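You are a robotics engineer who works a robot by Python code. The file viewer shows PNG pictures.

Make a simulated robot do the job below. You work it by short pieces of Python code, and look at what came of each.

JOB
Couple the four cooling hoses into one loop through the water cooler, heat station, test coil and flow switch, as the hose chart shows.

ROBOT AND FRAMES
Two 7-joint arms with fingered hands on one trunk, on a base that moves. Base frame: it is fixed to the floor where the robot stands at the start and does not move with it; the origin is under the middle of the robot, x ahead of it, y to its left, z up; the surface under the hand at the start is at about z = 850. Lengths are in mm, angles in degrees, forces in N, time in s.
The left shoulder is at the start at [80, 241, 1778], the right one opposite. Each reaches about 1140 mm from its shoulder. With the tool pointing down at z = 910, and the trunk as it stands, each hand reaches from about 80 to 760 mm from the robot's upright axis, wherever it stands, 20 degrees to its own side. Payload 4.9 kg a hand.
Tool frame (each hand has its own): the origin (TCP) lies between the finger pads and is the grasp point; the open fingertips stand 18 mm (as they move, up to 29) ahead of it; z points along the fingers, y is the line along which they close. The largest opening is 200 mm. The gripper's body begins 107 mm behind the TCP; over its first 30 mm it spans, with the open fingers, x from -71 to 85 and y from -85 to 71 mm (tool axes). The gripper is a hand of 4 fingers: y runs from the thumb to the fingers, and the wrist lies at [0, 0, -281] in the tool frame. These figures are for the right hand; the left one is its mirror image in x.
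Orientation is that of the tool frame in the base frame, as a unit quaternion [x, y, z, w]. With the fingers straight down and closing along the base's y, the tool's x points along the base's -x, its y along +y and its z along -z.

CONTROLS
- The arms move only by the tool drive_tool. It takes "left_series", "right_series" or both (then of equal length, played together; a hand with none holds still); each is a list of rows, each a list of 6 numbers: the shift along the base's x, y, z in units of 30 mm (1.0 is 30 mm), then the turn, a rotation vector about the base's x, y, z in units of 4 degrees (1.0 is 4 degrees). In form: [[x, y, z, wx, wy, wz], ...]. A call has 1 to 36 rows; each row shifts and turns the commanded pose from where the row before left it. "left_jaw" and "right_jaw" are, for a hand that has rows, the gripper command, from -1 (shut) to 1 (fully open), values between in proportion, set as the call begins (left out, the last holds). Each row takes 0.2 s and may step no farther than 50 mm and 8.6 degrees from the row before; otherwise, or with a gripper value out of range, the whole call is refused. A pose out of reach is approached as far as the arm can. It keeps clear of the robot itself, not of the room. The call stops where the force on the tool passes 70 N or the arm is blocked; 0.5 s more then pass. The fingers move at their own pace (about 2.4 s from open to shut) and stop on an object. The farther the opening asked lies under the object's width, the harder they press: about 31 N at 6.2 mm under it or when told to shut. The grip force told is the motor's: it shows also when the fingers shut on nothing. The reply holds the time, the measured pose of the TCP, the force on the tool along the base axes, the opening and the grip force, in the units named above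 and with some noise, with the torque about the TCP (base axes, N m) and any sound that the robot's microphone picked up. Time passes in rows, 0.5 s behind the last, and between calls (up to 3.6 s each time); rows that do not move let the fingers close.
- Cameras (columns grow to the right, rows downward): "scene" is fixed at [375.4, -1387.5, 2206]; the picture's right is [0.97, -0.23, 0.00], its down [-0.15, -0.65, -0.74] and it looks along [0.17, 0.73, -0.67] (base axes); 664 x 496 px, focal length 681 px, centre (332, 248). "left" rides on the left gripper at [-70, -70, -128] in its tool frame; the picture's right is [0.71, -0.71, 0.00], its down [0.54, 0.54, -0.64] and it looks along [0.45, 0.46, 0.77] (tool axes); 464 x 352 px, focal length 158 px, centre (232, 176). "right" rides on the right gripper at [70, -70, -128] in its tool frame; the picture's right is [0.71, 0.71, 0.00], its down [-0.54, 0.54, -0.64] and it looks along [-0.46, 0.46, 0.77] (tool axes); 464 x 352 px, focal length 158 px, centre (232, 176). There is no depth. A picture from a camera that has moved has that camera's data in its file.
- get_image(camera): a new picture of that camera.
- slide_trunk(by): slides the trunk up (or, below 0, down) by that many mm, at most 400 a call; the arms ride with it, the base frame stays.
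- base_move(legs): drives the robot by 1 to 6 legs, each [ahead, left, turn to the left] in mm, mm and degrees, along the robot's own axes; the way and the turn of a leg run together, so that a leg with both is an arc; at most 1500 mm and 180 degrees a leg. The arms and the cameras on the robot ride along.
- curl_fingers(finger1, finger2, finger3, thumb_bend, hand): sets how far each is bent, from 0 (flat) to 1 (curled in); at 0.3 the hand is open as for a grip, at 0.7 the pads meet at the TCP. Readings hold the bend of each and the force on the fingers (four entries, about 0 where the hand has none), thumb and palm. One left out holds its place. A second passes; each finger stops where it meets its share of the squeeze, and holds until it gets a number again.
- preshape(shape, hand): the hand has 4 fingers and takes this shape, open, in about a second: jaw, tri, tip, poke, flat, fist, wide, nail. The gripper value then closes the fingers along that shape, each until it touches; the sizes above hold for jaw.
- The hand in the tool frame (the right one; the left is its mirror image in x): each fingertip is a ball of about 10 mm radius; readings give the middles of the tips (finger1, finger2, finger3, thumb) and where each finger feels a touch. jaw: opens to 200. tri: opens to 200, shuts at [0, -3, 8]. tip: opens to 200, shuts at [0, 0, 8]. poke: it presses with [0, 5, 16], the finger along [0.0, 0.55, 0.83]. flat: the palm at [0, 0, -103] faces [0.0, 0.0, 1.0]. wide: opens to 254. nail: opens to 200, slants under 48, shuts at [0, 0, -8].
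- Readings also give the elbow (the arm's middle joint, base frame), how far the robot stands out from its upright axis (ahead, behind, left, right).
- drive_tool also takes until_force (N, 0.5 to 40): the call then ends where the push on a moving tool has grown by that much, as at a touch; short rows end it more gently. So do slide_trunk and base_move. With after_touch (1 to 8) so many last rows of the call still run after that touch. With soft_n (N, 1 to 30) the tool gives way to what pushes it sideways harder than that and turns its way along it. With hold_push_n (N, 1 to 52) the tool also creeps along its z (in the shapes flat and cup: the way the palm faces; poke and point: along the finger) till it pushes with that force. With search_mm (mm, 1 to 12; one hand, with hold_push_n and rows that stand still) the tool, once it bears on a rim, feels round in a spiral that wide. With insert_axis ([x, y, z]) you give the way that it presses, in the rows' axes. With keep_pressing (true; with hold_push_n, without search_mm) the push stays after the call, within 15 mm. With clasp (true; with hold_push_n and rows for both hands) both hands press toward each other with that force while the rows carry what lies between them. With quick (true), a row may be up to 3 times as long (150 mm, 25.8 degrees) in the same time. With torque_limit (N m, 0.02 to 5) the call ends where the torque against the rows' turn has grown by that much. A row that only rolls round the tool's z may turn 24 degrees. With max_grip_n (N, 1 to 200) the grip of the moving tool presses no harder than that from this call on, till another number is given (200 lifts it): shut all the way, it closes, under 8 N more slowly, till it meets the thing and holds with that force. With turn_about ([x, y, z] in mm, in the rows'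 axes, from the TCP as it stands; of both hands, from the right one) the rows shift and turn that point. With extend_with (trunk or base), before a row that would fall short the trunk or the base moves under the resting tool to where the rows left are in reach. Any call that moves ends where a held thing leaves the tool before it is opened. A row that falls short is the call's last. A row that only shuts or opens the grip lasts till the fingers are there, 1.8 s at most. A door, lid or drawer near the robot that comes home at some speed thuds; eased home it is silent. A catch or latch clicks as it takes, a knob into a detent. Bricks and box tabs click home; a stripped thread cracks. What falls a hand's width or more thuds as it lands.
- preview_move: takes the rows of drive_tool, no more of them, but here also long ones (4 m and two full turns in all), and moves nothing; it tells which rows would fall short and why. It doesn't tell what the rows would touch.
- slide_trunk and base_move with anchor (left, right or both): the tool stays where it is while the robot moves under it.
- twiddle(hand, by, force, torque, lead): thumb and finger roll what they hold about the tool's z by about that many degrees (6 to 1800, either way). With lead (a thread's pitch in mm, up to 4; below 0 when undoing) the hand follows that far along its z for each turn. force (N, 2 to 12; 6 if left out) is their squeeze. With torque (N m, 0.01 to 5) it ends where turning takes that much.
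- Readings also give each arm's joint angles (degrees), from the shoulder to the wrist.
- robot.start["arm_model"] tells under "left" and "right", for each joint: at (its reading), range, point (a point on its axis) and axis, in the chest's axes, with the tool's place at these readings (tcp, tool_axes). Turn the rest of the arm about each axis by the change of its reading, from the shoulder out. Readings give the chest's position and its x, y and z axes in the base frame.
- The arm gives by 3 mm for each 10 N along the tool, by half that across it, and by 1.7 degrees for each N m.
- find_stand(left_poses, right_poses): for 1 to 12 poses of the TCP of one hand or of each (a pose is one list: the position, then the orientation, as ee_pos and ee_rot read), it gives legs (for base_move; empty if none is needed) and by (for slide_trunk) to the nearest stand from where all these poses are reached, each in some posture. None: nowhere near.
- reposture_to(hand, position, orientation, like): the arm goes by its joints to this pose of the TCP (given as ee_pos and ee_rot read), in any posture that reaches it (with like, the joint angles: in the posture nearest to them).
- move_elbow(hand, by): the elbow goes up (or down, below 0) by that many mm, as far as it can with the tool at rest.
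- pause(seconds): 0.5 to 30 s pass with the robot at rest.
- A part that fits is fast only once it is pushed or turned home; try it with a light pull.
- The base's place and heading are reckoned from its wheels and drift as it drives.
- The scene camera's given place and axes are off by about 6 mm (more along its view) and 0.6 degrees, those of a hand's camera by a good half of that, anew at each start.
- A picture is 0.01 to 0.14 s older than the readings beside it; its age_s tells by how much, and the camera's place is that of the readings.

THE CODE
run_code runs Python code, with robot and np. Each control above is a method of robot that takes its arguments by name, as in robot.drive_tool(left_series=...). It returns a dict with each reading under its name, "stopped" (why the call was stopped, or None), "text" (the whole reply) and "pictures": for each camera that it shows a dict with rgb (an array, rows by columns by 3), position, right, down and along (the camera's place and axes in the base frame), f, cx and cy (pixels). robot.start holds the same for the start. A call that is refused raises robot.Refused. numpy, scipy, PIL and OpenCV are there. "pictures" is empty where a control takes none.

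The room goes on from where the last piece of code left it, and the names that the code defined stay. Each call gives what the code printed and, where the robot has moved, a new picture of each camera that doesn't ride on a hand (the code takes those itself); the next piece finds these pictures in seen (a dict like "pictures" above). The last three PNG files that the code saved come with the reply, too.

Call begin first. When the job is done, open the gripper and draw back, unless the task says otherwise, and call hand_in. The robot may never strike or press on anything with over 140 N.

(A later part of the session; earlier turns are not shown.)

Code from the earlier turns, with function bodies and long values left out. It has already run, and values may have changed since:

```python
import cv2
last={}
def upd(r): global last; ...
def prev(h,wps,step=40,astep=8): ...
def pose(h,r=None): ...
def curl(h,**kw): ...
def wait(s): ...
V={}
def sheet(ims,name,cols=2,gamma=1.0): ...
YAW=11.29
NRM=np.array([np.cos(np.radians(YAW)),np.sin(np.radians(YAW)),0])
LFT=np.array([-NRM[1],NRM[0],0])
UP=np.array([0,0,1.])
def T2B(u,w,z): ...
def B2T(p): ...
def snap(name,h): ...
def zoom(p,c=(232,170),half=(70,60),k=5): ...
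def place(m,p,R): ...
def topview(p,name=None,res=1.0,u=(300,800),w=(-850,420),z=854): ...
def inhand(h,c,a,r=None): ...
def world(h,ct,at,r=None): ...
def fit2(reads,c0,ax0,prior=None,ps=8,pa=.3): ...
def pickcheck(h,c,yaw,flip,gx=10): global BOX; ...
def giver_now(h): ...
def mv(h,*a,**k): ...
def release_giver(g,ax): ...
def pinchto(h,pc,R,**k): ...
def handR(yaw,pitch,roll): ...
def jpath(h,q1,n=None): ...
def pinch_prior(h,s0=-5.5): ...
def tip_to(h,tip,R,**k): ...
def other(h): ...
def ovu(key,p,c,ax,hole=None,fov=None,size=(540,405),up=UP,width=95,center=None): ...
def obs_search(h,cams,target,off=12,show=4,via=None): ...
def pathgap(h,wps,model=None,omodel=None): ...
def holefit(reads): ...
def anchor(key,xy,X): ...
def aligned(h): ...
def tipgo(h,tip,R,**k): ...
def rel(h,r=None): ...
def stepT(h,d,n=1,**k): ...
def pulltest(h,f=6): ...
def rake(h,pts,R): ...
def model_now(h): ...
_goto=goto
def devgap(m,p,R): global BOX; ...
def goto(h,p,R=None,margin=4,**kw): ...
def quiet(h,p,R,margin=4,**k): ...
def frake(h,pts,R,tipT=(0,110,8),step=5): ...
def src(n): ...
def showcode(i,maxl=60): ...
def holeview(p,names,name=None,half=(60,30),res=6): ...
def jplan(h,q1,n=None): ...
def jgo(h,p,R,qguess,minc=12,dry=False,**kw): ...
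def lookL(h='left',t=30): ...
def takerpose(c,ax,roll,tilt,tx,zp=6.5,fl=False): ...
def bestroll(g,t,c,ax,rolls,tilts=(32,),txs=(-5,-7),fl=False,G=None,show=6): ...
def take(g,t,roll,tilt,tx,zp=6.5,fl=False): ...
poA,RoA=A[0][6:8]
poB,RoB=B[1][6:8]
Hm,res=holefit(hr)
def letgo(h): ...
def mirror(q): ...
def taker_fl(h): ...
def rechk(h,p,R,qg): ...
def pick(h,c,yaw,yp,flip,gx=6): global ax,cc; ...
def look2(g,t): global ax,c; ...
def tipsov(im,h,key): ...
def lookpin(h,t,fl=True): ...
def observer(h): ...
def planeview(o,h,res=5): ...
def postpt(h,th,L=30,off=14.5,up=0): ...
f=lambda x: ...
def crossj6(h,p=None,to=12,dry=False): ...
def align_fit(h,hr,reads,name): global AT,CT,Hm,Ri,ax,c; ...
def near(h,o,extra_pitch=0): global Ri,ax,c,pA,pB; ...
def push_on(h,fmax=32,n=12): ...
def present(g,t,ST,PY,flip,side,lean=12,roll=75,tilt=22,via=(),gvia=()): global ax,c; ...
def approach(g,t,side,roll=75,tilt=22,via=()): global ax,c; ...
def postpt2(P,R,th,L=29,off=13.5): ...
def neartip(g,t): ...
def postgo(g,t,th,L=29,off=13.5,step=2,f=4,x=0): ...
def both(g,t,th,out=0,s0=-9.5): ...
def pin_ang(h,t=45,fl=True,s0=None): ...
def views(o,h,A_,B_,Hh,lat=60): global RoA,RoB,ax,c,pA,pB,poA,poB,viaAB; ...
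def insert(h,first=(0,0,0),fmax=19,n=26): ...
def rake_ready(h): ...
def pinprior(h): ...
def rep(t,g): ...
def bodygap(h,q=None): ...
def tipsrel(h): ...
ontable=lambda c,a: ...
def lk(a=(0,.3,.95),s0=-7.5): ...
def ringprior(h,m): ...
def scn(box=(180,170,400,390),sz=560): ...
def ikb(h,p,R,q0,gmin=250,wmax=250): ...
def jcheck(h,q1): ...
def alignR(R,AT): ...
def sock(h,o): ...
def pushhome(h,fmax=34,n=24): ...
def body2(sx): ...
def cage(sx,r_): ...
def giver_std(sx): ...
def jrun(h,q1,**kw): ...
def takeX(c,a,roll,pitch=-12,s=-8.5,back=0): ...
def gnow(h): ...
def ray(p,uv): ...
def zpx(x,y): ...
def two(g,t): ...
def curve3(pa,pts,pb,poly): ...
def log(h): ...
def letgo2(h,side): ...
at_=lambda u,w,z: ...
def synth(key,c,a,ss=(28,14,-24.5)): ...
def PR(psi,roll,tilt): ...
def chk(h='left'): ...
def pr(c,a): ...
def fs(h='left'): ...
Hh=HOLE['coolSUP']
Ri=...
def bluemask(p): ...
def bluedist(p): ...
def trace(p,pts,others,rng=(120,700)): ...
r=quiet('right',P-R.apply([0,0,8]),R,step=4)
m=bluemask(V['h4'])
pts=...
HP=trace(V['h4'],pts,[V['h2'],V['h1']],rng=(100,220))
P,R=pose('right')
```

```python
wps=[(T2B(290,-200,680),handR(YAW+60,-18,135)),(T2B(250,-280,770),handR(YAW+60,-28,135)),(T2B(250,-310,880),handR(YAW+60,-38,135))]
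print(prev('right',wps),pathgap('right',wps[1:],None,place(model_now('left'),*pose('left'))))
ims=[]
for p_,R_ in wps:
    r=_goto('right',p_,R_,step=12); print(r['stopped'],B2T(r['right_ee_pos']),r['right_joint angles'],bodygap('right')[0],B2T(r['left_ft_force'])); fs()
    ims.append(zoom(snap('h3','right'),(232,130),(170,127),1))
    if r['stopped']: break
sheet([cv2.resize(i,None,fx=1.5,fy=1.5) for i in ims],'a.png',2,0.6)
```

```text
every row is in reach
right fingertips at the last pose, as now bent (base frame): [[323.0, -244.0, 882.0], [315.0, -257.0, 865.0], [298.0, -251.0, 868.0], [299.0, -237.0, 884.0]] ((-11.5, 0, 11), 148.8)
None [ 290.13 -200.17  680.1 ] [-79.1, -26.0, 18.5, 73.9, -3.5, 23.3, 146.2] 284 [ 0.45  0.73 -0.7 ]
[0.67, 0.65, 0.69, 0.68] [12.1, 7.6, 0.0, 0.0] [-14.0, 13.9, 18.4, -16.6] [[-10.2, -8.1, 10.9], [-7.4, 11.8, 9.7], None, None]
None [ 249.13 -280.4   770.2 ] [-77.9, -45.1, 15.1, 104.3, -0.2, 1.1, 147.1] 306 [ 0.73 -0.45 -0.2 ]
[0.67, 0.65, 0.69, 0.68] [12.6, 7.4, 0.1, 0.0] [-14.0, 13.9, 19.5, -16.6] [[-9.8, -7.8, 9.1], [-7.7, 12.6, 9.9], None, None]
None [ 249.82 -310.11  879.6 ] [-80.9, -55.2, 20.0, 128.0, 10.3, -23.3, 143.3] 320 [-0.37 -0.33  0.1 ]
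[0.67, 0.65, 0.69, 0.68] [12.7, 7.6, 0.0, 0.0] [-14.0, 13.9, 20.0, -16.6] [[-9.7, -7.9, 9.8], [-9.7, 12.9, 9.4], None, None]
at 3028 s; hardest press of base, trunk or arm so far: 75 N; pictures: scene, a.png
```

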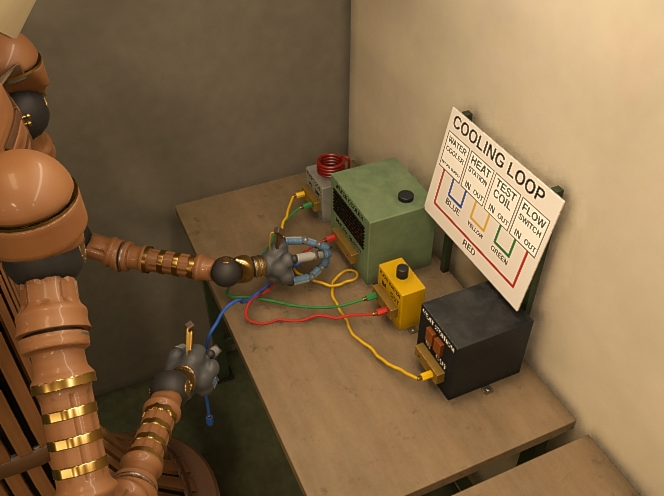

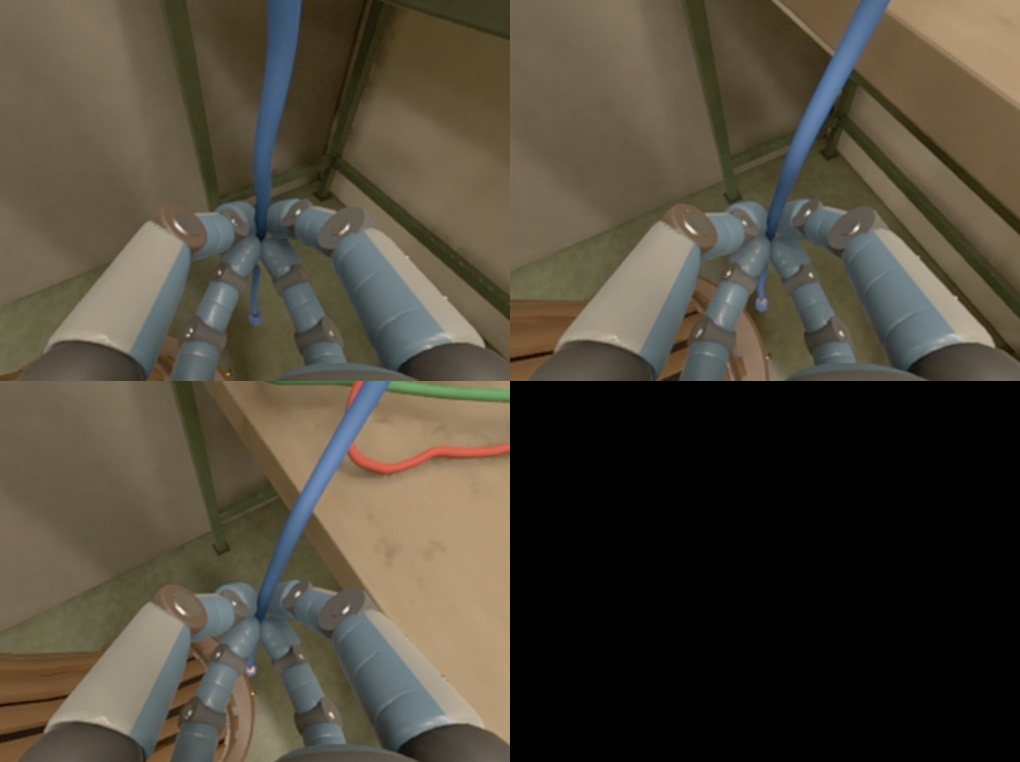

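```python
r=upd(robot.slide_trunk(by=120,anchor='left')); print(r['stopped'],B2T(r['chest position']),B2T(r['left_ee_pos']),B2T(r['right_ee_pos']),bodygap('left')[0],bodygap('right')[0]); fs()
wps=[(T2B(300,-380,1100),handR(YAW+55,-42,135)),(T2B(440,-470,1095),handR(YAW+50,-45,135))]
print(prev('right',wps),pathgap('right',wps,None,place(model_now('left'),*pose('left'))))
ims=[]
for p_,R_ in wps:
    r=goto('right',p_,R_,step=12); print(r['stopped'],B2T(r['right_ee_pos']),r['right_joint angles'],bodygap('right')[0],B2T(r['left_ft_force'])); fs()
    ims.append(snap('h3','right')['rgb'])
    if r['stopped']: break
sheet(ims,'a.png',2,0.7)
```

```text
None [ -70.34 -258.84 1601.3 ] [ 656.49 -130.35  927.8 ] [ 251.08 -310.97  998.9 ] 316 321
[0.67, 0.65, 0.69, 0.68] [12.9, 7.6, 0.0, 0.1] [-14.0, 13.9, 20.0, -16.6] [[-10.2, -8.6, 10.3], [-8.0, 13.2, 11.1], None, None]
every row is in reach
right fingertips at the last pose, as now bent (base frame): [[541.0, -366.0, 1096.0], [530.0, -378.0, 1083.0], [515.0, -368.0, 1084.0], [520.0, -354.0, 1097.0]] ((143.8, 8, 11), 149.7)
None [ 299.07 -378.58 1099.8 ] [-73.9, -60.1, 33.3, 141.4, 31.0, -38.4, 131.1] 381 [-1.39 -1.86  1.3 ]
[0.67, 0.65, 0.69, 0.68] [13.0, 7.7, 0.0, 0.0] [-14.0, 13.9, 20.0, -16.6] [[-10.1, -7.8, 9.6], [-8.4, 13.3, 9.6], None, None]
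None [ 441.39 -471.23 1096.2 ] [-77.8, -51.8, 57.1, 127.8, 55.8, -49.0, 114.5] 511 [-0.92 -2.06  1.6 ]
[0.67, 0.65, 0.69, 0.68] [13.4, 8.0, 0.0, 0.0] [-14.0, 13.9, 20.0, -16.6] [[-9.7, -8.5, 10.6], [-8.8, 13.2, 9.6], None, None]
at 3038 s; hardest press of base, trunk or arm so far: 75 N; pictures: scene, a.png
```

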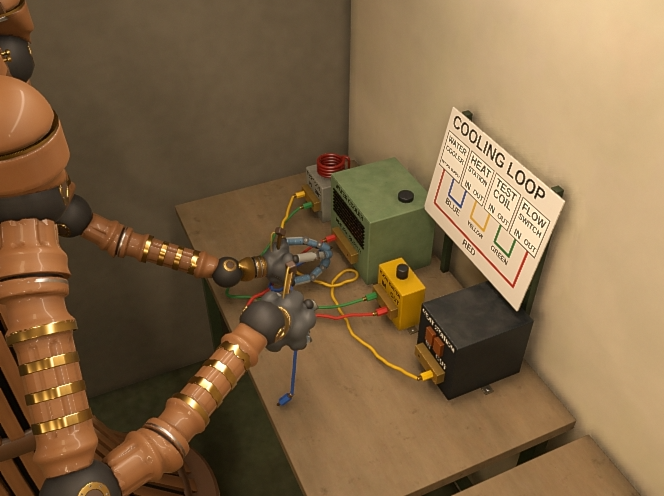

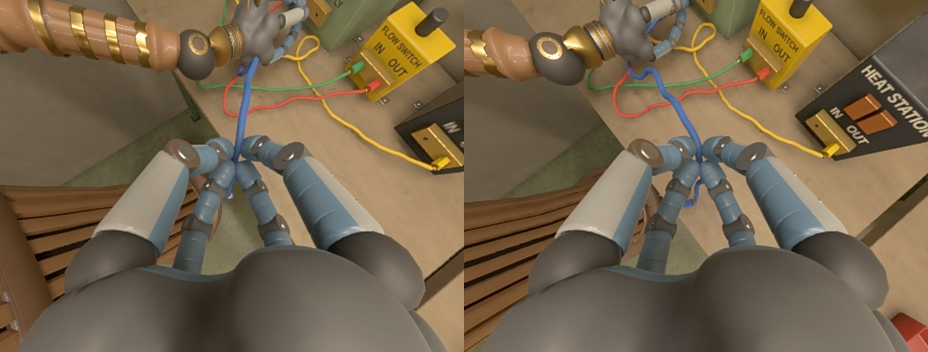

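```python
wps=[(T2B(570,-470,1075),handR(YAW+45,-45,135)),(T2B(540,-410,980),handR(YAW+45,-45,135)),(T2B(490,-370,905),handR(YAW+45,-45,135))]
print(prev('right',wps),pathgap('right',wps,None,place(model_now('left'),*pose('left'))))
ims=[]
for p_,R_ in wps:
    r=goto('right',p_,R_,step=12); print(r['stopped'],B2T(r['right_ee_pos']),r['right_joint angles'],bodygap('right')[0],B2T(r['left_ft_force'])); fs()
    ims.append(snap('h3','right')['rgb'])
    if r['stopped']: break
sheet(ims,'a.png',2,0.7)
```

```text
every row is in reach
right fingertips at the last pose, as now bent (base frame): [[571.0, -258.0, 905.0], [559.0, -270.0, 892.0], [545.0, -259.0, 894.0], [550.0, -244.0, 907.0]] ((21.3, 5, 11), 137.7)
None [ 568.62 -467.77 1075.7 ] [-94.3, -43.7, 72.1, 112.7, 53.6, -51.2, 117.3] 539 [ 0.41 -2.02  0.4 ]
[0.67, 0.65, 0.69, 0.68] [13.5, 8.0, 0.1, 0.2] [-14.0, 13.9, 20.0, -16.6] [[-10.1, -9.1, 10.1], [-8.3, 12.5, 9.7], None, None]
None [ 540.4  -410.44  978.4 ] [-91.5, -36.7, 61.6, 106.5, 44.2, -43.7, 117.1] 485 [ 0.2  -0.04 -0.4 ]
[0.67, 0.65, 0.69, 0.68] [13.3, 7.6, 0.1, 0.1] [-14.0, 13.9, 20.0, -16.6] [[-10.2, -7.9, 10.0], [-7.6, 13.1, 10.2], None, None]
None [ 488.65 -368.29  906.2 ] [-85.0, -32.9, 49.2, 102.0, 36.4, -35.9, 118.2] 436 [ 0.39 -0.08  0.4 ]
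[0.67, 0.65, 0.69, 0.68] [13.6, 7.7, 0.0, 0.1] [-14.0, 13.9, 20.2, -16.6] [[-10.3, -9.2, 10.3], [-9.2, 13.3, 9.9], None, None]
at 3047 s; hardest press of base, trunk or arm so far: 75 N; pictures: scene, a.png
```

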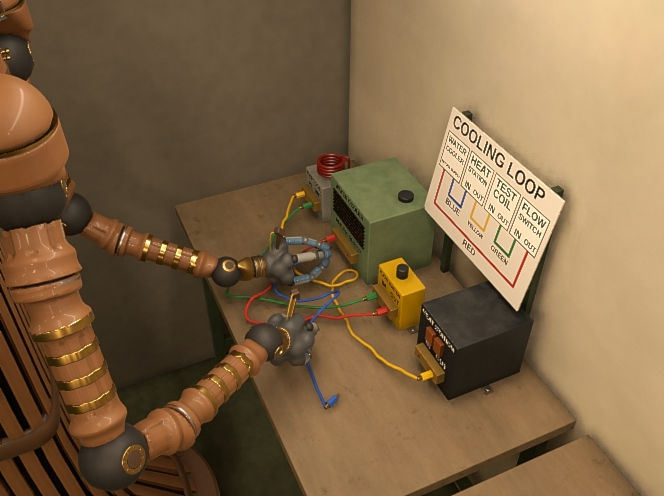

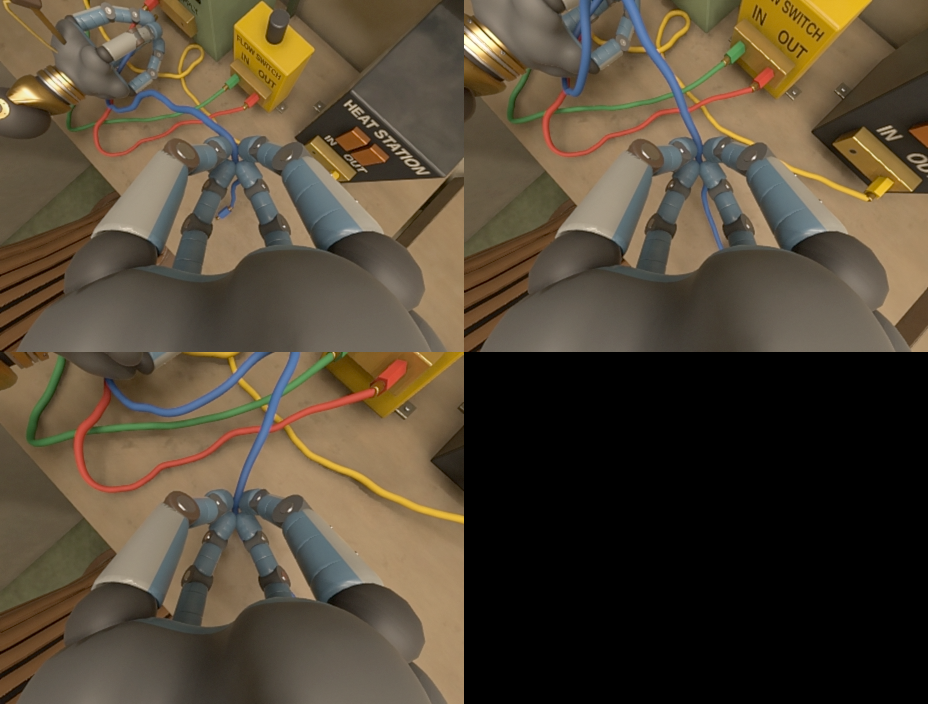

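```python
Rr=pose('right')[1]
r=goto('right',T2B(480,-450,900),Rr,step=10); print(r['stopped'],B2T(r['left_ft_force'])); fs()
curl('right',finger1=.6,finger2=.6,finger3=.6,thumb_bend=.6); wait(.5)
P,R=pose('right'); r=goto('right',P-R.apply([0,0,70])+UP*10,R,step=10); r=goto('right',T2B(480,-480,1020),R,step=15); wait(.5); fs()
sheet([snap('h3','right'),snap('b','left')],'a.png',2,0.7); topview(snap('s','scene'),'t.png',res=1.0,u=(280,900),w=(-850,320))
```

```text
goto err [ 1.79 -2.38 -0.4 ] 0.2 ["right joints allow a turn about the tool's z of: [90.0, -340.0]", 'hardest press of base, trunk or arm so far: 75 N', 'stops so far: 5, the hardest at 89 N']
None [-0.39  1.61 -0.8 ]
[0.67, 0.65, 0.69, 0.68] [13.4, 7.6, 0.0, 0.0] [-14.0, 13.9, 20.2, -16.6] [[-9.9, -7.9, 10.0], [-8.7, 12.4, 9.3], None, None]
[0.67, 0.65, 0.69, 0.68] [13.7, 7.6, 0.2, 0.1] [-14.0, 13.9, 20.2, -16.6] [[-10.2, -9.6, 10.3], [-9.3, 13.5, 9.8], None, None]
at 3055 s; hardest press of base, trunk or arm so far: 75 N; pictures: scene, a.png, t.png
```

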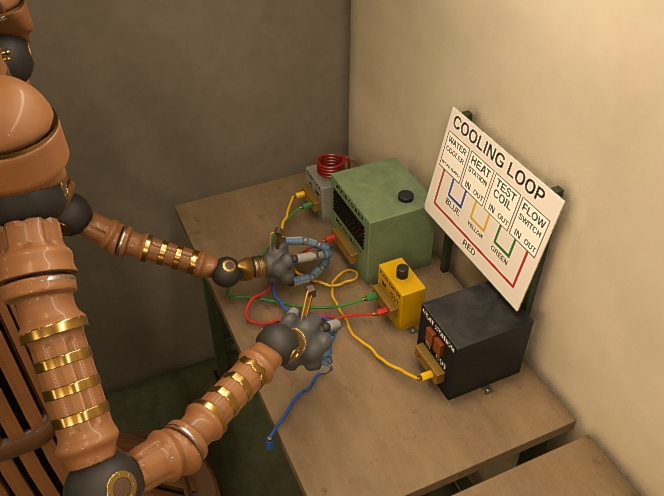

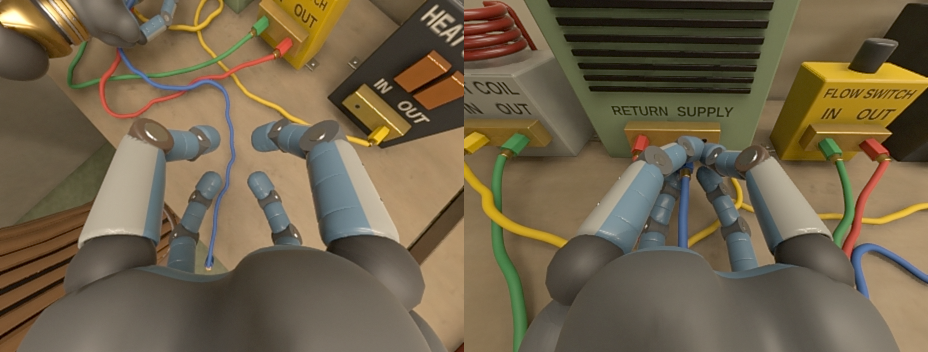

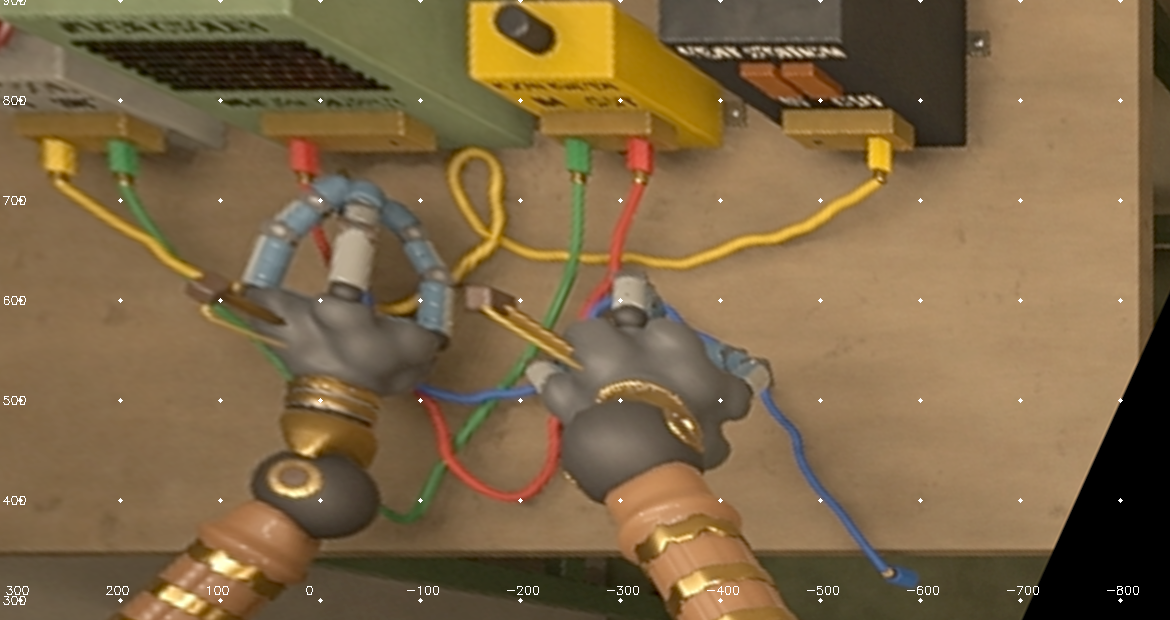

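```python
s0=snap('s','scene'); wait(2); s1=snap('s','scene')
for s_ in (s0,s1):
    m=bluemask(s_)[425:470,250:290]; print(np.argwhere(m).mean(0),m.sum())
CT=np.array([-9,3,12.]); AT=np.array([0,0,1.]); c,ax=world('left',CT,AT); tg=c+ax*15
A=obs_search('right',[tg-NRM*40-LFT*200+UP*120,tg-NRM*70-LFT*190+UP*140,tg-NRM*90-LFT*230+UP*130],tg)
B=obs_search('right',[tg-NRM*50-LFT*50+UP*255,tg-NRM*80-LFT*60+UP*280],tg)
```

```text
[12.98 21.58] 88
[12.99 21.64] 91
972 (True, array([ 614.75, -312.58, 1066.9 ]), 30, 31.1, 16.4) [ 622.55 -228.09  929.11]
966 (True, array([ 594.75, -352.58, 1056.9 ]), 30, 25.0, 41.4) [ 608.53 -252.51  930.49]
959 (True, array([ 614.75, -312.58, 1066.9 ]), 0, 27.0, 35.7) [ 656.21 -241.71  927.46]
957 (True, array([ 594.75, -352.58, 1056.9 ]), 0, 26.8, 58.2) [ 641.76 -266.99  927.87]
980 (True, array([ 604.75, -182.58, 1206.9 ]), 30, 87.2, 33.9) [ 610.17 -210.64 1047.63]
978 (True, array([ 634.75, -172.58, 1181.9 ]), 30, 63.0, 21.8) [ 627.82 -203.43 1023.21]
954 (True, array([ 604.75, -182.58, 1206.9 ]), 0, 65.0, 57.3) [ 643.98 -221.82 1054.9 ]
953 (True, array([ 634.75, -172.58, 1181.9 ]), 0, 40.3, 34.6) [ 662.3  -213.94 1027.91]
at 3060 s; hardest press of base, trunk or arm so far: 75 N; pictures: scene
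```

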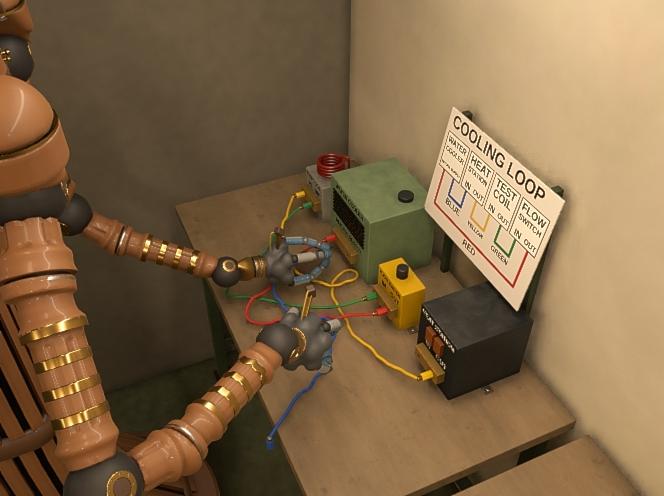

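```python
print(views('right','left',A[2],B[0],Hh,lat=40)); print(last['right_joint angles'],bodygap('right')[0])
```

```text
((27.0, 6, 5), 22.1) every row is in reach
right fingertips at the last pose, as now bent (base frame): [[672.0, -71.0, 1057.0], [659.0, -112.0, 1032.0], [614.0, -94.0, 10
STOPPED stopped in row 5 (right hand): the force on the tool changed by as much as was asked; the commanded pose now lies on the row's line, as far along as the tool got
  goto err [ -8.23 -12.23  12.14] 0.3 ["right joints allow a turn about the tool's z of: [200.0, -190.0]", 'hardest press of base, trunk or arm so far: 75 N', 'stops so far: 5, the hardest at 89 N', "stopped in row 5 (right hand): the force on the tool changed by as much as was asked; the commanded pose now lies on the row's line, as far along as the tool got"]
  bend [0.67, 0.65, 0.69, 0.68] tips [[-14.0, -11.5, 10.4], [-8.2, 20.2, 11.3], [13.9, -0.3, 6.3], [1.3, -16.6, 8.8]] F [13.6, 7.6, 0.0, 0.0, 0.0, 0.0] ft [-0.6, -0.2, -0.2] z 927.2
True
[-56.3, 15.7, 41.9, 98.9, 6.3, -84.2, 88.2] 225
at 3073 s; hardest press of base, trunk or arm so far: 75 N; pictures: scene, a.png
```

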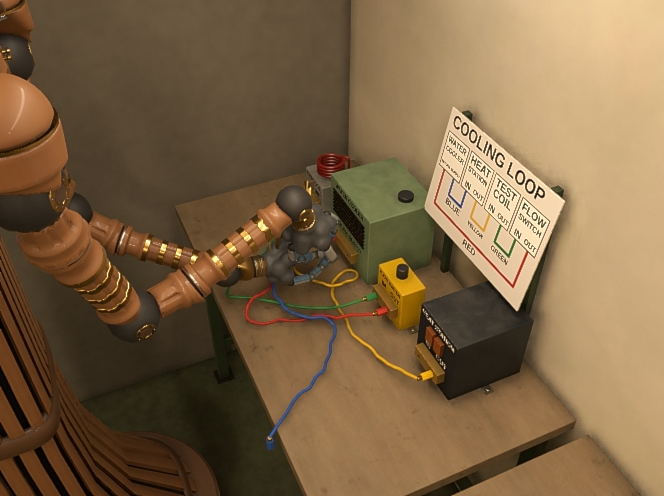

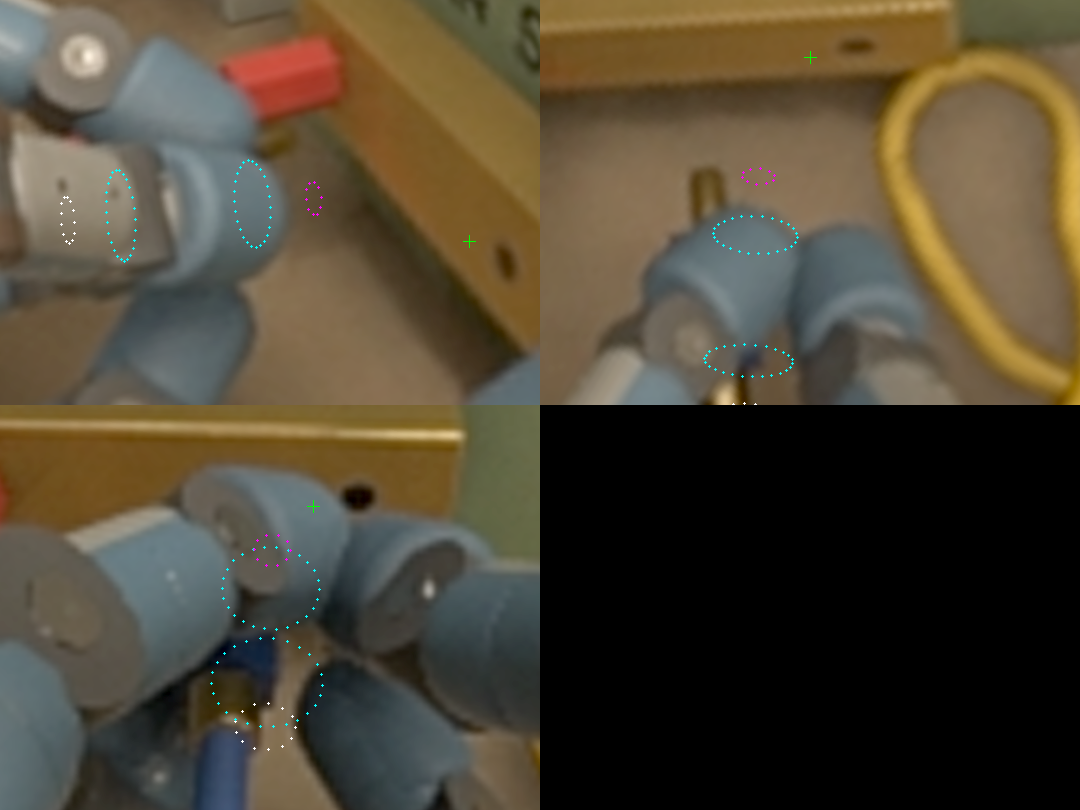

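```python
align_fit('left',{'A':(507,262),'B':(317,46),'L':(358,92)},{'A':[(28,293,139),(None,263,152)],'B':[(28,167,172),(None,166,213)],'L':[(-14,229,272),(-24.5,224,322)]},'coolSUP')
tipsrel('left')
```

```text
hole [  2.3  -10.62   0.9 ] [array([-0.3,  0.1]), array([-0.2, -0.3]), array([0.3, 0.1])]
fit [677.77  18.61 933.78] [ 0.96  0.28 -0.03] res [ 0.7  0.1 -0.9 -0.1  0.   0.8 -1.6  0.   1.2 -0.1 -0.3  0.9  0.6 -0.3  0.5]
tip-hole [-36.41  28.85  22.51] axis [ 1.    0.08 -0.03]
[-17.23   5.11  10.3 ] [-0.16 -0.04  0.99]
z axis [ 0.99 -0.08 -0.14] (3.0, 5, 4) (6.4, 6, 11)
(np.float64(17.8), 11, 14)
  s 0.3 r 16.9;  s -1.0 r 17.6;  s -8.6 r 30.7;  s -3.5 r 28.4;
at 3073 s; hardest press of base, trunk or arm so far: 75 N; pictures: a.png
```

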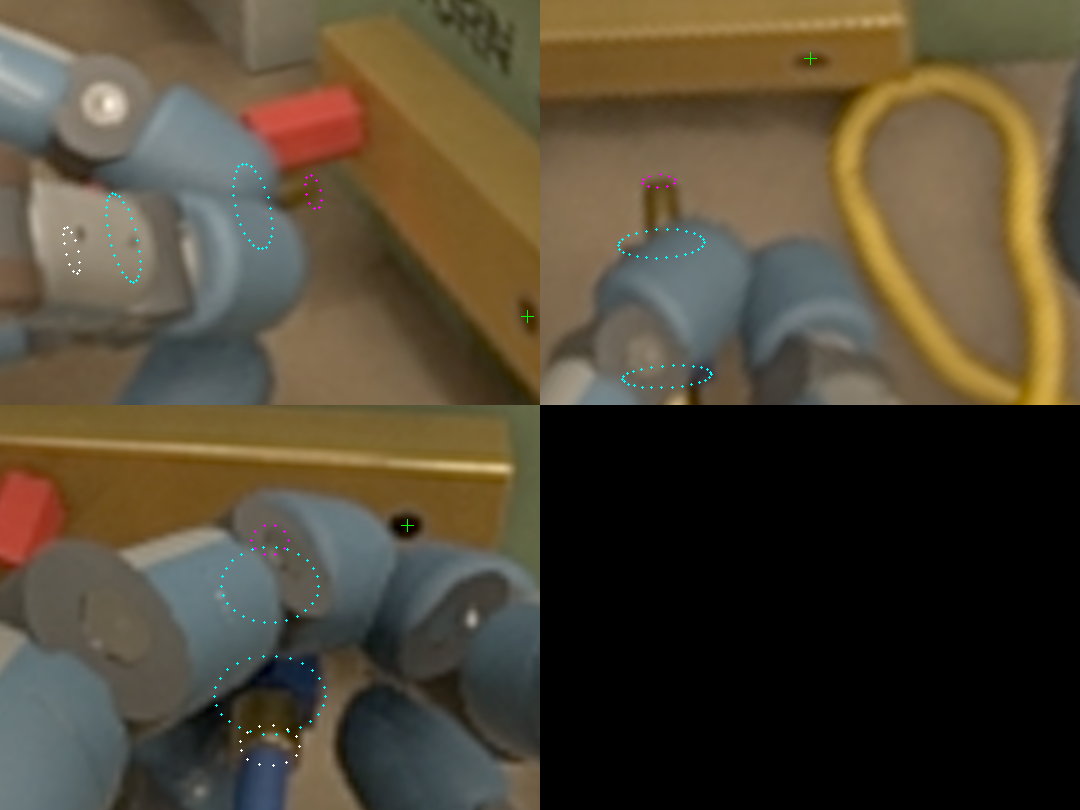

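```python
poA=poA+LFT*-25+UP*14-NRM*5; poB=poB-LFT*25
r=mv('right',poB,RoB,step=15); viaAB=(viaAB[0]-LFT*25+UP*8,viaAB[1])
M=place(model_now('left'),Hm-Ri.apply(CT+28*AT),Ri); print(pathgap('right',[viaAB,(poA,RoA)],None,M))
r=tipgo('left',Hm-NRM*32+UP*8,Ri,step=4,astep=1.5,until_force=4); fs(); log('left')
near('left','right',0.5); fs()
```

```text
((32.0, 6, 5), 30.7)
[0.67, 0.65, 0.69, 0.68] [13.5, 7.6, 0.0, 0.1] [-14.0, 13.9, 20.2, -16.6] [[-9.5, -8.8, 10.9], [-9.3, 13.1, 9.5], None, None]
[-31.84   0.62   9.21] F [-0.59  0.63 -0.2 ] [13.5, 7.6, 0.0, 0.1, 0.1, 0.1] []
  bend [0.67, 0.65, 0.69, 0.68] tips [[-14.0, -11.5, 10.4], [-8.2, 20.2, 11.3], [13.9, -0.3, 6.3], [1.3, -16.6, 8.8]] F [13.4, 7.5, 0.0, 0.0, 0.0, 0.0] ft [-0.4, 1.0, 0.2] z 904.6
[-4.27  2.13  1.51] [ 1. -0. -0.]
[0.67, 0.65, 0.69, 0.68] [13.4, 7.5, 0.0, 0.0] [-14.0, 13.9, 20.2, -16.6] [[-10.1, -9.4, 10.2], [-8.6, 13.3, 9.8], None, None]
at 3087 s; hardest press of base, trunk or arm so far: 75 N; pictures: scene, a.png
```

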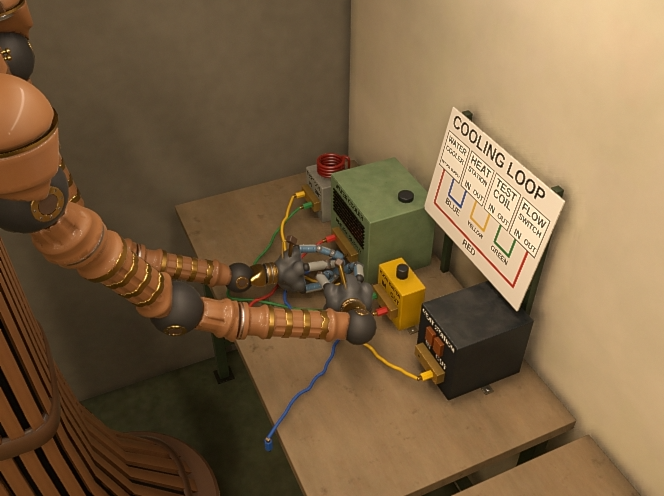

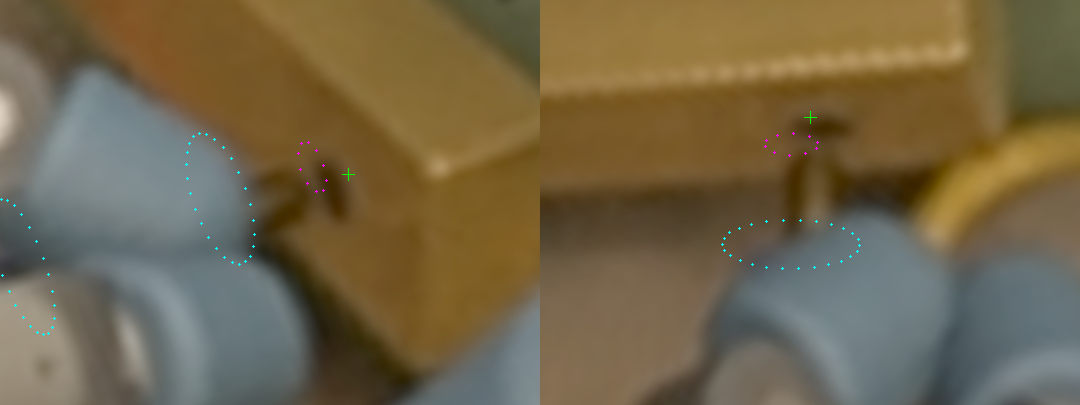

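```python
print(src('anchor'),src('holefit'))
anchor('A',(333,189),Hm); anchor('B',(285,126),Hm)
c,ax=fit2({'A':[(28,298,190),(None,262,203)],'B':[(28,275,150),(None,272,215)]},c,ax,ps=6,pa=.06)
print('tip-hole',B2T(c+28*ax-Hm),B2T(ax))
```

```text
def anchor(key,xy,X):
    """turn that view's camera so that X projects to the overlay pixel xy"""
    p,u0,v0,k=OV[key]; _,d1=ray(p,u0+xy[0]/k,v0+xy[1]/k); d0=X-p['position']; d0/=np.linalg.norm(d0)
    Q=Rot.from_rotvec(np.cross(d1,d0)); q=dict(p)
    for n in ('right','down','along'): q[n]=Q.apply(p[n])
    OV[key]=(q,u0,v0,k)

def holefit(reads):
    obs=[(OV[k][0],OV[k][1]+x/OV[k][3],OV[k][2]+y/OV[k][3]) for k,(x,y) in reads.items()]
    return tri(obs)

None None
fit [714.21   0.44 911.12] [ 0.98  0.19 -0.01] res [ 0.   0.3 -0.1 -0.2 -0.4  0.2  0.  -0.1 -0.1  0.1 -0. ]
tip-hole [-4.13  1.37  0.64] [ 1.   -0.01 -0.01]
at 3087 s; hardest press of base, trunk or arm so far: 75 N; pictures: none, as the robot has not moved
```

```python
CT,AT=inhand('left',c,ax); print(CT,AT)
ok=insert('left',(0,-1.3,-0.5),fmax=19.5,n=22); print(ok); fs()
sock('left','right')
```

```text
[-16.28   5.26  10.6 ] [-0.15 -0.04  0.99]
[-3.58 -0.47 -1.26] F [-0.29  0.06  0.7 ] [13.4, 7.4, 0.1, 0.0, 0.0, 0.0] []
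[-2.7   0.88 -1.16] F [-1.78  0.25  0.1 ] [13.3, 7.5, 0.0, 0.0, 0.0, 0.0] []
[-2.34 -1.21 -1.07] F [-0.94  0.39  1.  ] [13.4, 7.5, 0.1, 0.1, 0.0, 0.1] []
[ 0.62 -0.9  -1.86] F [-2.37 -0.65  0.3 ] [13.4, 7.5, 0.0, 0.1, 0.0, 0.0] []
[ 1.89 -1.58 -2.17] F [-1.96  0.39  1.5 ] [13.4, 7.5, 0.0, 0.0, 0.0, 0.1] []
[ 1.34 -0.99 -2.07] F [-1.08 -0.29  0.2 ] [13.4, 7.5, 0.0, 0.1, 0.0, 0.0] []
[ 2.68 -0.62 -3.42] F [-2.2  -0.28  1.1 ] [12.7, 7.2, 0.0, 0.0, 0.0, 0.1] ['stopped in row 2 (left hand): the held thing left the tool; the commanded pose is now the measured one']
[ 2.81 -0.39 -3.83] F [-2.33 -0.45  1.  ] [13.4, 7.2, 0.0, 0.2, 0.1, 0.0] ['stopped in row 2 (left hand): the held thing left the tool; the commanded pose is now the measured one']
[ 4.19 -0.51 -2.17] F [-3.76 -1.49  0.9 ] [14.4, 7.0, 0.0, 0.0, 0.1, 0.1] []
[ 5.97 -0.54 -3.37] F [-5.37  0.16  1.3 ] [0.2, 7.6, 0.1, 0.0, 0.0, 0.0] []
[ 6.05  0.36 -3.77] F [-10.12  -0.12   2.6 ] [16.5, 7.5, 0.1, 0.0, 0.0, 0.1] []
[ 5.97  0.67 -3.67] F [-4.35 -0.86  1.7 ] [16.0, 7.4, 0.0, 0.0, 0.1, 0.0] ['stopped in row 2 (left hand): the held thing left the tool; the commanded pose is now the measured one']
[ 6.27  0.77 -3.71] F [-7.51 -1.36  0.4 ] [0.1, 7.5, 0.1, 0.0, 0.0, 0.0] []
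[ 6.35  0.84 -3.34] F [-10.73  -0.61   1.4 ] [17.3, 7.7, 0.0, 0.1, 0.1, 0.0] []
[ 7.19  0.61 -3.79] F [-6.63 -1.53  3.5 ] [17.8, 7.0, 0.0, 0.0, 0.1, 0.0] ['stopped in row 2 (left hand): the held thing left the tool; the commanded pose is now the measured one']
[ 7.47  0.6  -3.99] F [-11.12  -1.04   3.8 ] [18.4, 7.0, 0.1, 0.2, 0.1, 0.1] []
[ 7.55  0.22 -4.16] F [-5.57 -0.32  1.9 ] [16.4, 7.2, 0.0, 0.1, 0.0, 0.1] ['stopped in row 2 (left hand): the held thing left the tool; the commanded pose is now the measured one']
[ 7.67  0.32 -4.3 ] F [-8.14 -0.41  2.6 ] [17.0, 7.2, 0.0, 0.0, 0.0, 0.1] []
[ 8.79  1.32 -5.4 ] F [-11.18  -1.85   2.2 ] [0.1, 7.3, 0.1, 0.1, 0.1, 0.1] []
[10.53  0.71 -3.96] F [-12.35  -1.61   2.5 ] [0.0, 7.7, 0.0, 0.0, 0.0, 0.0] []
[10.41 -0.33 -3.2 ] F [-12.34  -0.49   1.7 ] [0.0, 7.8, 0.0, 0.0, 0.0, 0.0] []
[13.35 -0.06 -4.46] F [-12.55  -2.08   2.  ] [0.0, 7.4, 0.0, 0.0, 0.0, 0.1] []
[13.16  0.14 -4.2 ] F [-13.65  -0.95   2.8 ] [0.0, 7.6, 0.1, 0.0, 0.1, 0.0] []
False
[0.68, 0.65, 0.7, 0.68] [0.0, 7.6, 0.1, 0.1] [-13.3, 12.9, 19.1, -16.8] [None, [-8.6, 12.1, 8.8], None, None]
at 3107 s; hardest press of base, trunk or arm so far: 75 N; pictures: scene, a.png
```

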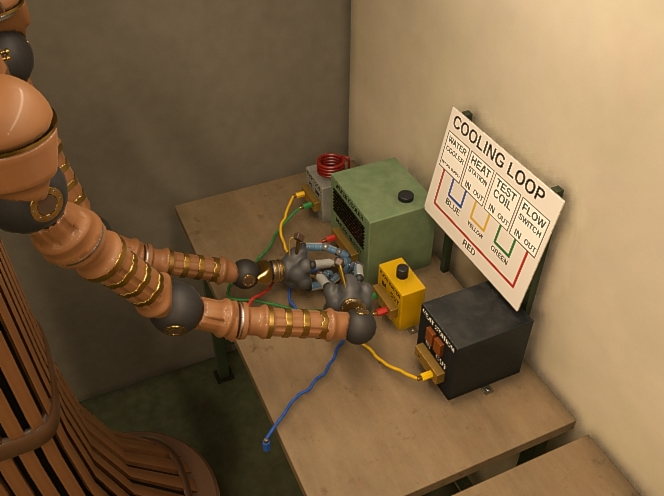

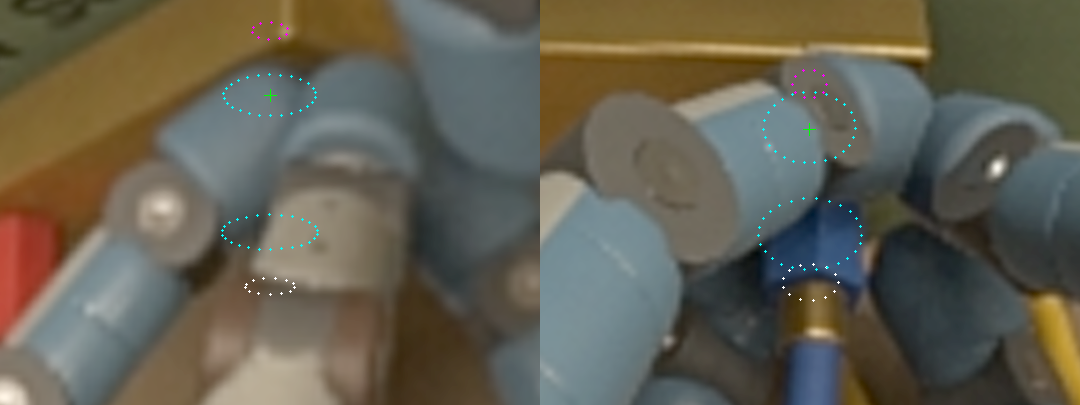

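```python
stepT('left',(-1.5,0,2.0),3); log('left'); stepT('left',(0,0,1.5),3); log('left'); wait(.5); log('left'); fs()
pA=snap('A','right')
mv('right',*viaAB,step=15); r=mv('right',poB,RoB,step=15,until_force=5); wait(.5); pB=snap('B','right'); log('left')
c=Hm-NRM*22; ax=NRM.copy()
sheet([ovu('A',pA,c,ax,Hm,width=100,center=Hm-NRM*25),ovu('B',pB,c,ax,Hm,up=NRM,center=Hm-NRM*25,width=110),ovu('L',snap('b','left'),c,ax,Hm,center=Hm-NRM*30)],'a.png',2,0.8)
```

```text
[14.41  0.14 -2.36] F [-8.86 -0.47 -1.1 ] [0.1, 8.1, 0.0, 0.0, 0.0, 0.1] []
[13.94 -0.68 -1.66] F [-8.59  0.39 -1.9 ] [0.1, 8.3, 0.0, 0.0, 0.1, 0.0] []
[13.94 -0.52 -1.6 ] F [-8.24 -0.9  -1.4 ] [0.0, 8.3, 0.0, 0.1, 0.0, 0.0] []
[0.68, 0.65, 0.7, 0.68] [0.0, 8.3, 0.0, 0.0] [-12.4, 11.8, 19.1, -16.8] [None, [-8.0, 12.2, 8.4], None, None]
[14.67 -0.82 -1.54] F [-5.57 -0.32 -2.9 ] [0.1, 8.7, 0.0, 0.1, 0.0, 0.0] []
at 3114 s; hardest press of base, trunk or arm so far: 75 N; pictures: scene, a.png
```

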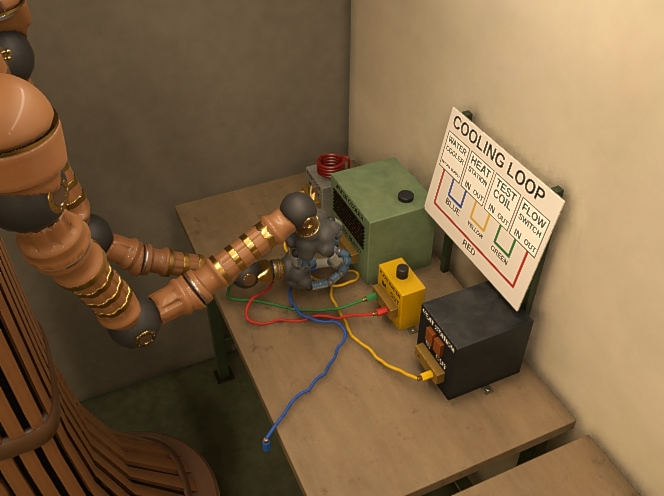

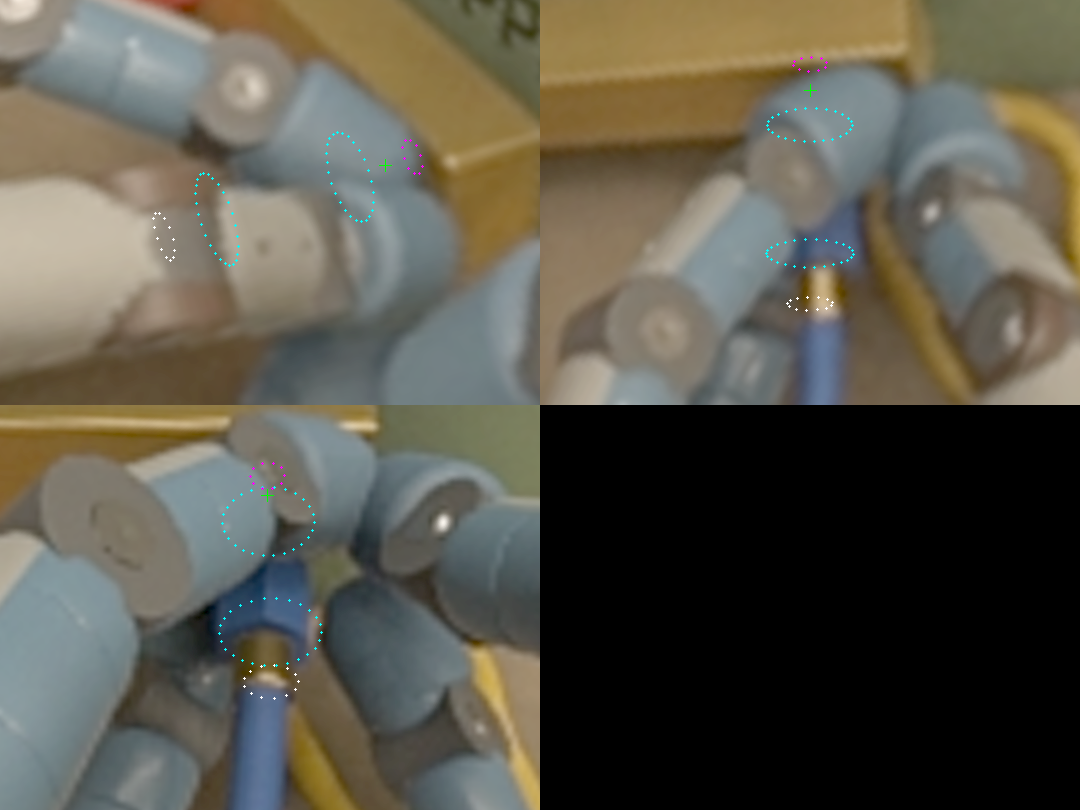

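```python
def stepH(h,d,n=2,**k):
    v=pose(h)[1].apply(np.array(d,float)); return upd(robot.drive_tool(**{h+'_series':[list(map(float,v/30/n))+[0,0,0]]*n},**k))
def FH(h='left'): return np.round(pose(h)[1].inv().apply(last[h+'_ft_force']),1)
def look3(c=None,h='left',o='right'):
    c=Hm-NRM*23 if c is None else c
    return [ovu('B',snap('B',o),c,NRM,Hm,up=NRM,center=Hm-NRM*25,width=110),ovu('L',snap('b',h),c,NRM,Hm,center=Hm-NRM*30)]
stepT('left',(-1.0,0,0),2); print(rel('left'),FH(),last['left_fingertips']); fs()
ims=[]
for b_ in (0.66,0.645):
    stepH('left',(0,-1.5,0)); curl('left',finger2=b_); stepH('left',(0,-1.5,0)); print(rel('left'),FH(),last['left_fingertips']); fs(); ims+=look3()
sheet(ims,'a.png',2,0.8)
```

```text
[14.67 -0.82 -1.54] [ 2.1  2.4 -4. ] [[-12.4, -11.0, 9.8], [-7.0, 19.1, 11.0], [11.8, 0.1, 7.4], [-0.7, -16.8, 8.2]]
[0.68, 0.65, 0.7, 0.68] [0.0, 8.5, 0.0, 0.0] [-12.4, 11.8, 19.1, -16.8] [None, [-7.8, 11.7, 8.5], None, None]
[15.34 -1.84  1.9 ] [0.8 0.8 1.1] [[-12.8, -7.9, 9.4], [-0.1, 17.4, 7.4], [11.8, -0.3, 7.9], [-0.2, -15.4, 7.8]]
[0.68, 0.68, 0.69, 0.68] [0.0, 2.3, 0.0, 0.1] [-12.8, 11.8, 17.4, -15.4] [None, [-7.1, 13.9, 5.6], None, None]
[15.16 -4.81  3.71] [-0.  -0.2  0.1] [[-13.5, -6.9, 9.9], [1.0, 25.2, 6.2], [11.8, -0.3, 7.9], [0.3, -13.2, 8.2]]
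[0.68, 0.64, 0.69, 0.68] [0.0, 0.3, 0.1, 0.1] [-13.5, 11.8, 25.2, -13.2] None
at 3120 s; hardest press of base, trunk or arm so far: 75 N; pictures: scene, a.png
```

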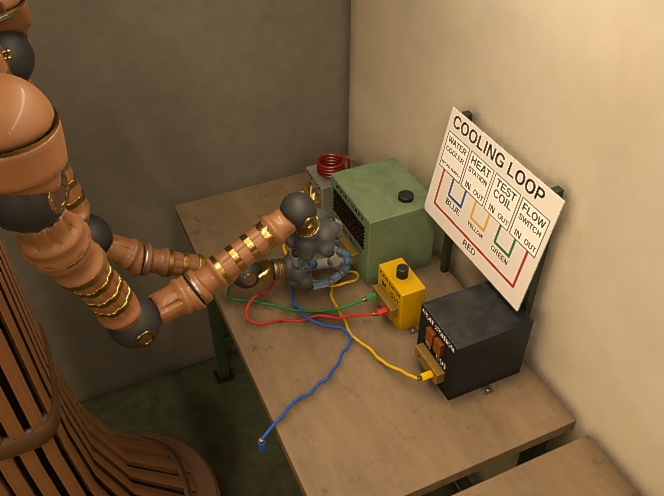

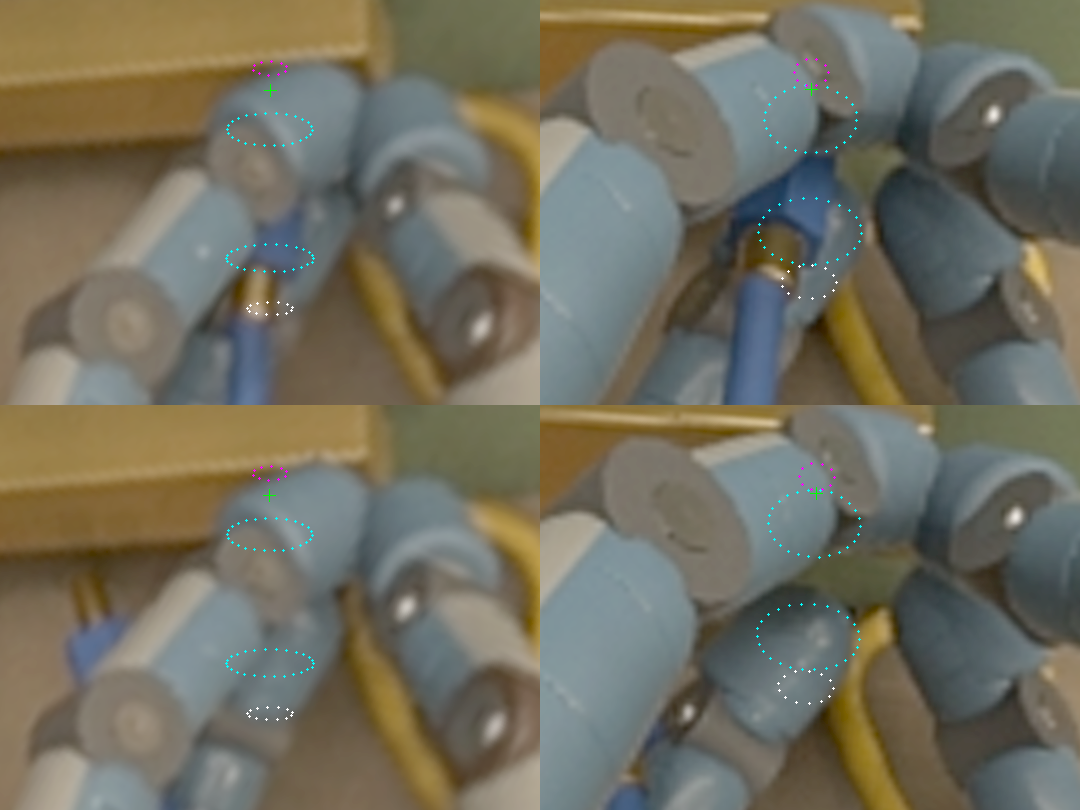

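```python
r=mv('right',T2B(520,-380,1120),RoB,step=20); print(r['stopped'])
stepT('left',(-8,0,2),3,until_force=3)
curl('left',finger1=.62,finger2=.62,finger3=.62,thumb_bend=.62)
stepT('left',(-30,-5,15),8,until_force=3); wait(.5); b0=snap('b0','left')
stepT('left',(-20,0,50),10,until_force=3); wait(.5); b1_=snap('b1','left'); fs(); print(B2T(last['left_ee_pos']))
sheet([zoom(b0,(232,176),(232,176),1),zoom(b1_,(232,176),(232,176),1),snap('A','right')],'a.png',2,0.8)
topview(snap('s','scene'),'t.png',res=1.0,u=(280,900),w=(-850,320))
```

```text
None
[0.62, 0.62, 0.62, 0.62] [0.0, 0.2, 0.0, 0.0] [-30.1, 29.3, 30.0, -29.2] None
[ 648.2  -164.69  976.9 ]
at 3133 s; hardest press of base, trunk or arm so far: 75 N; pictures: scene, a.png, t.png
```

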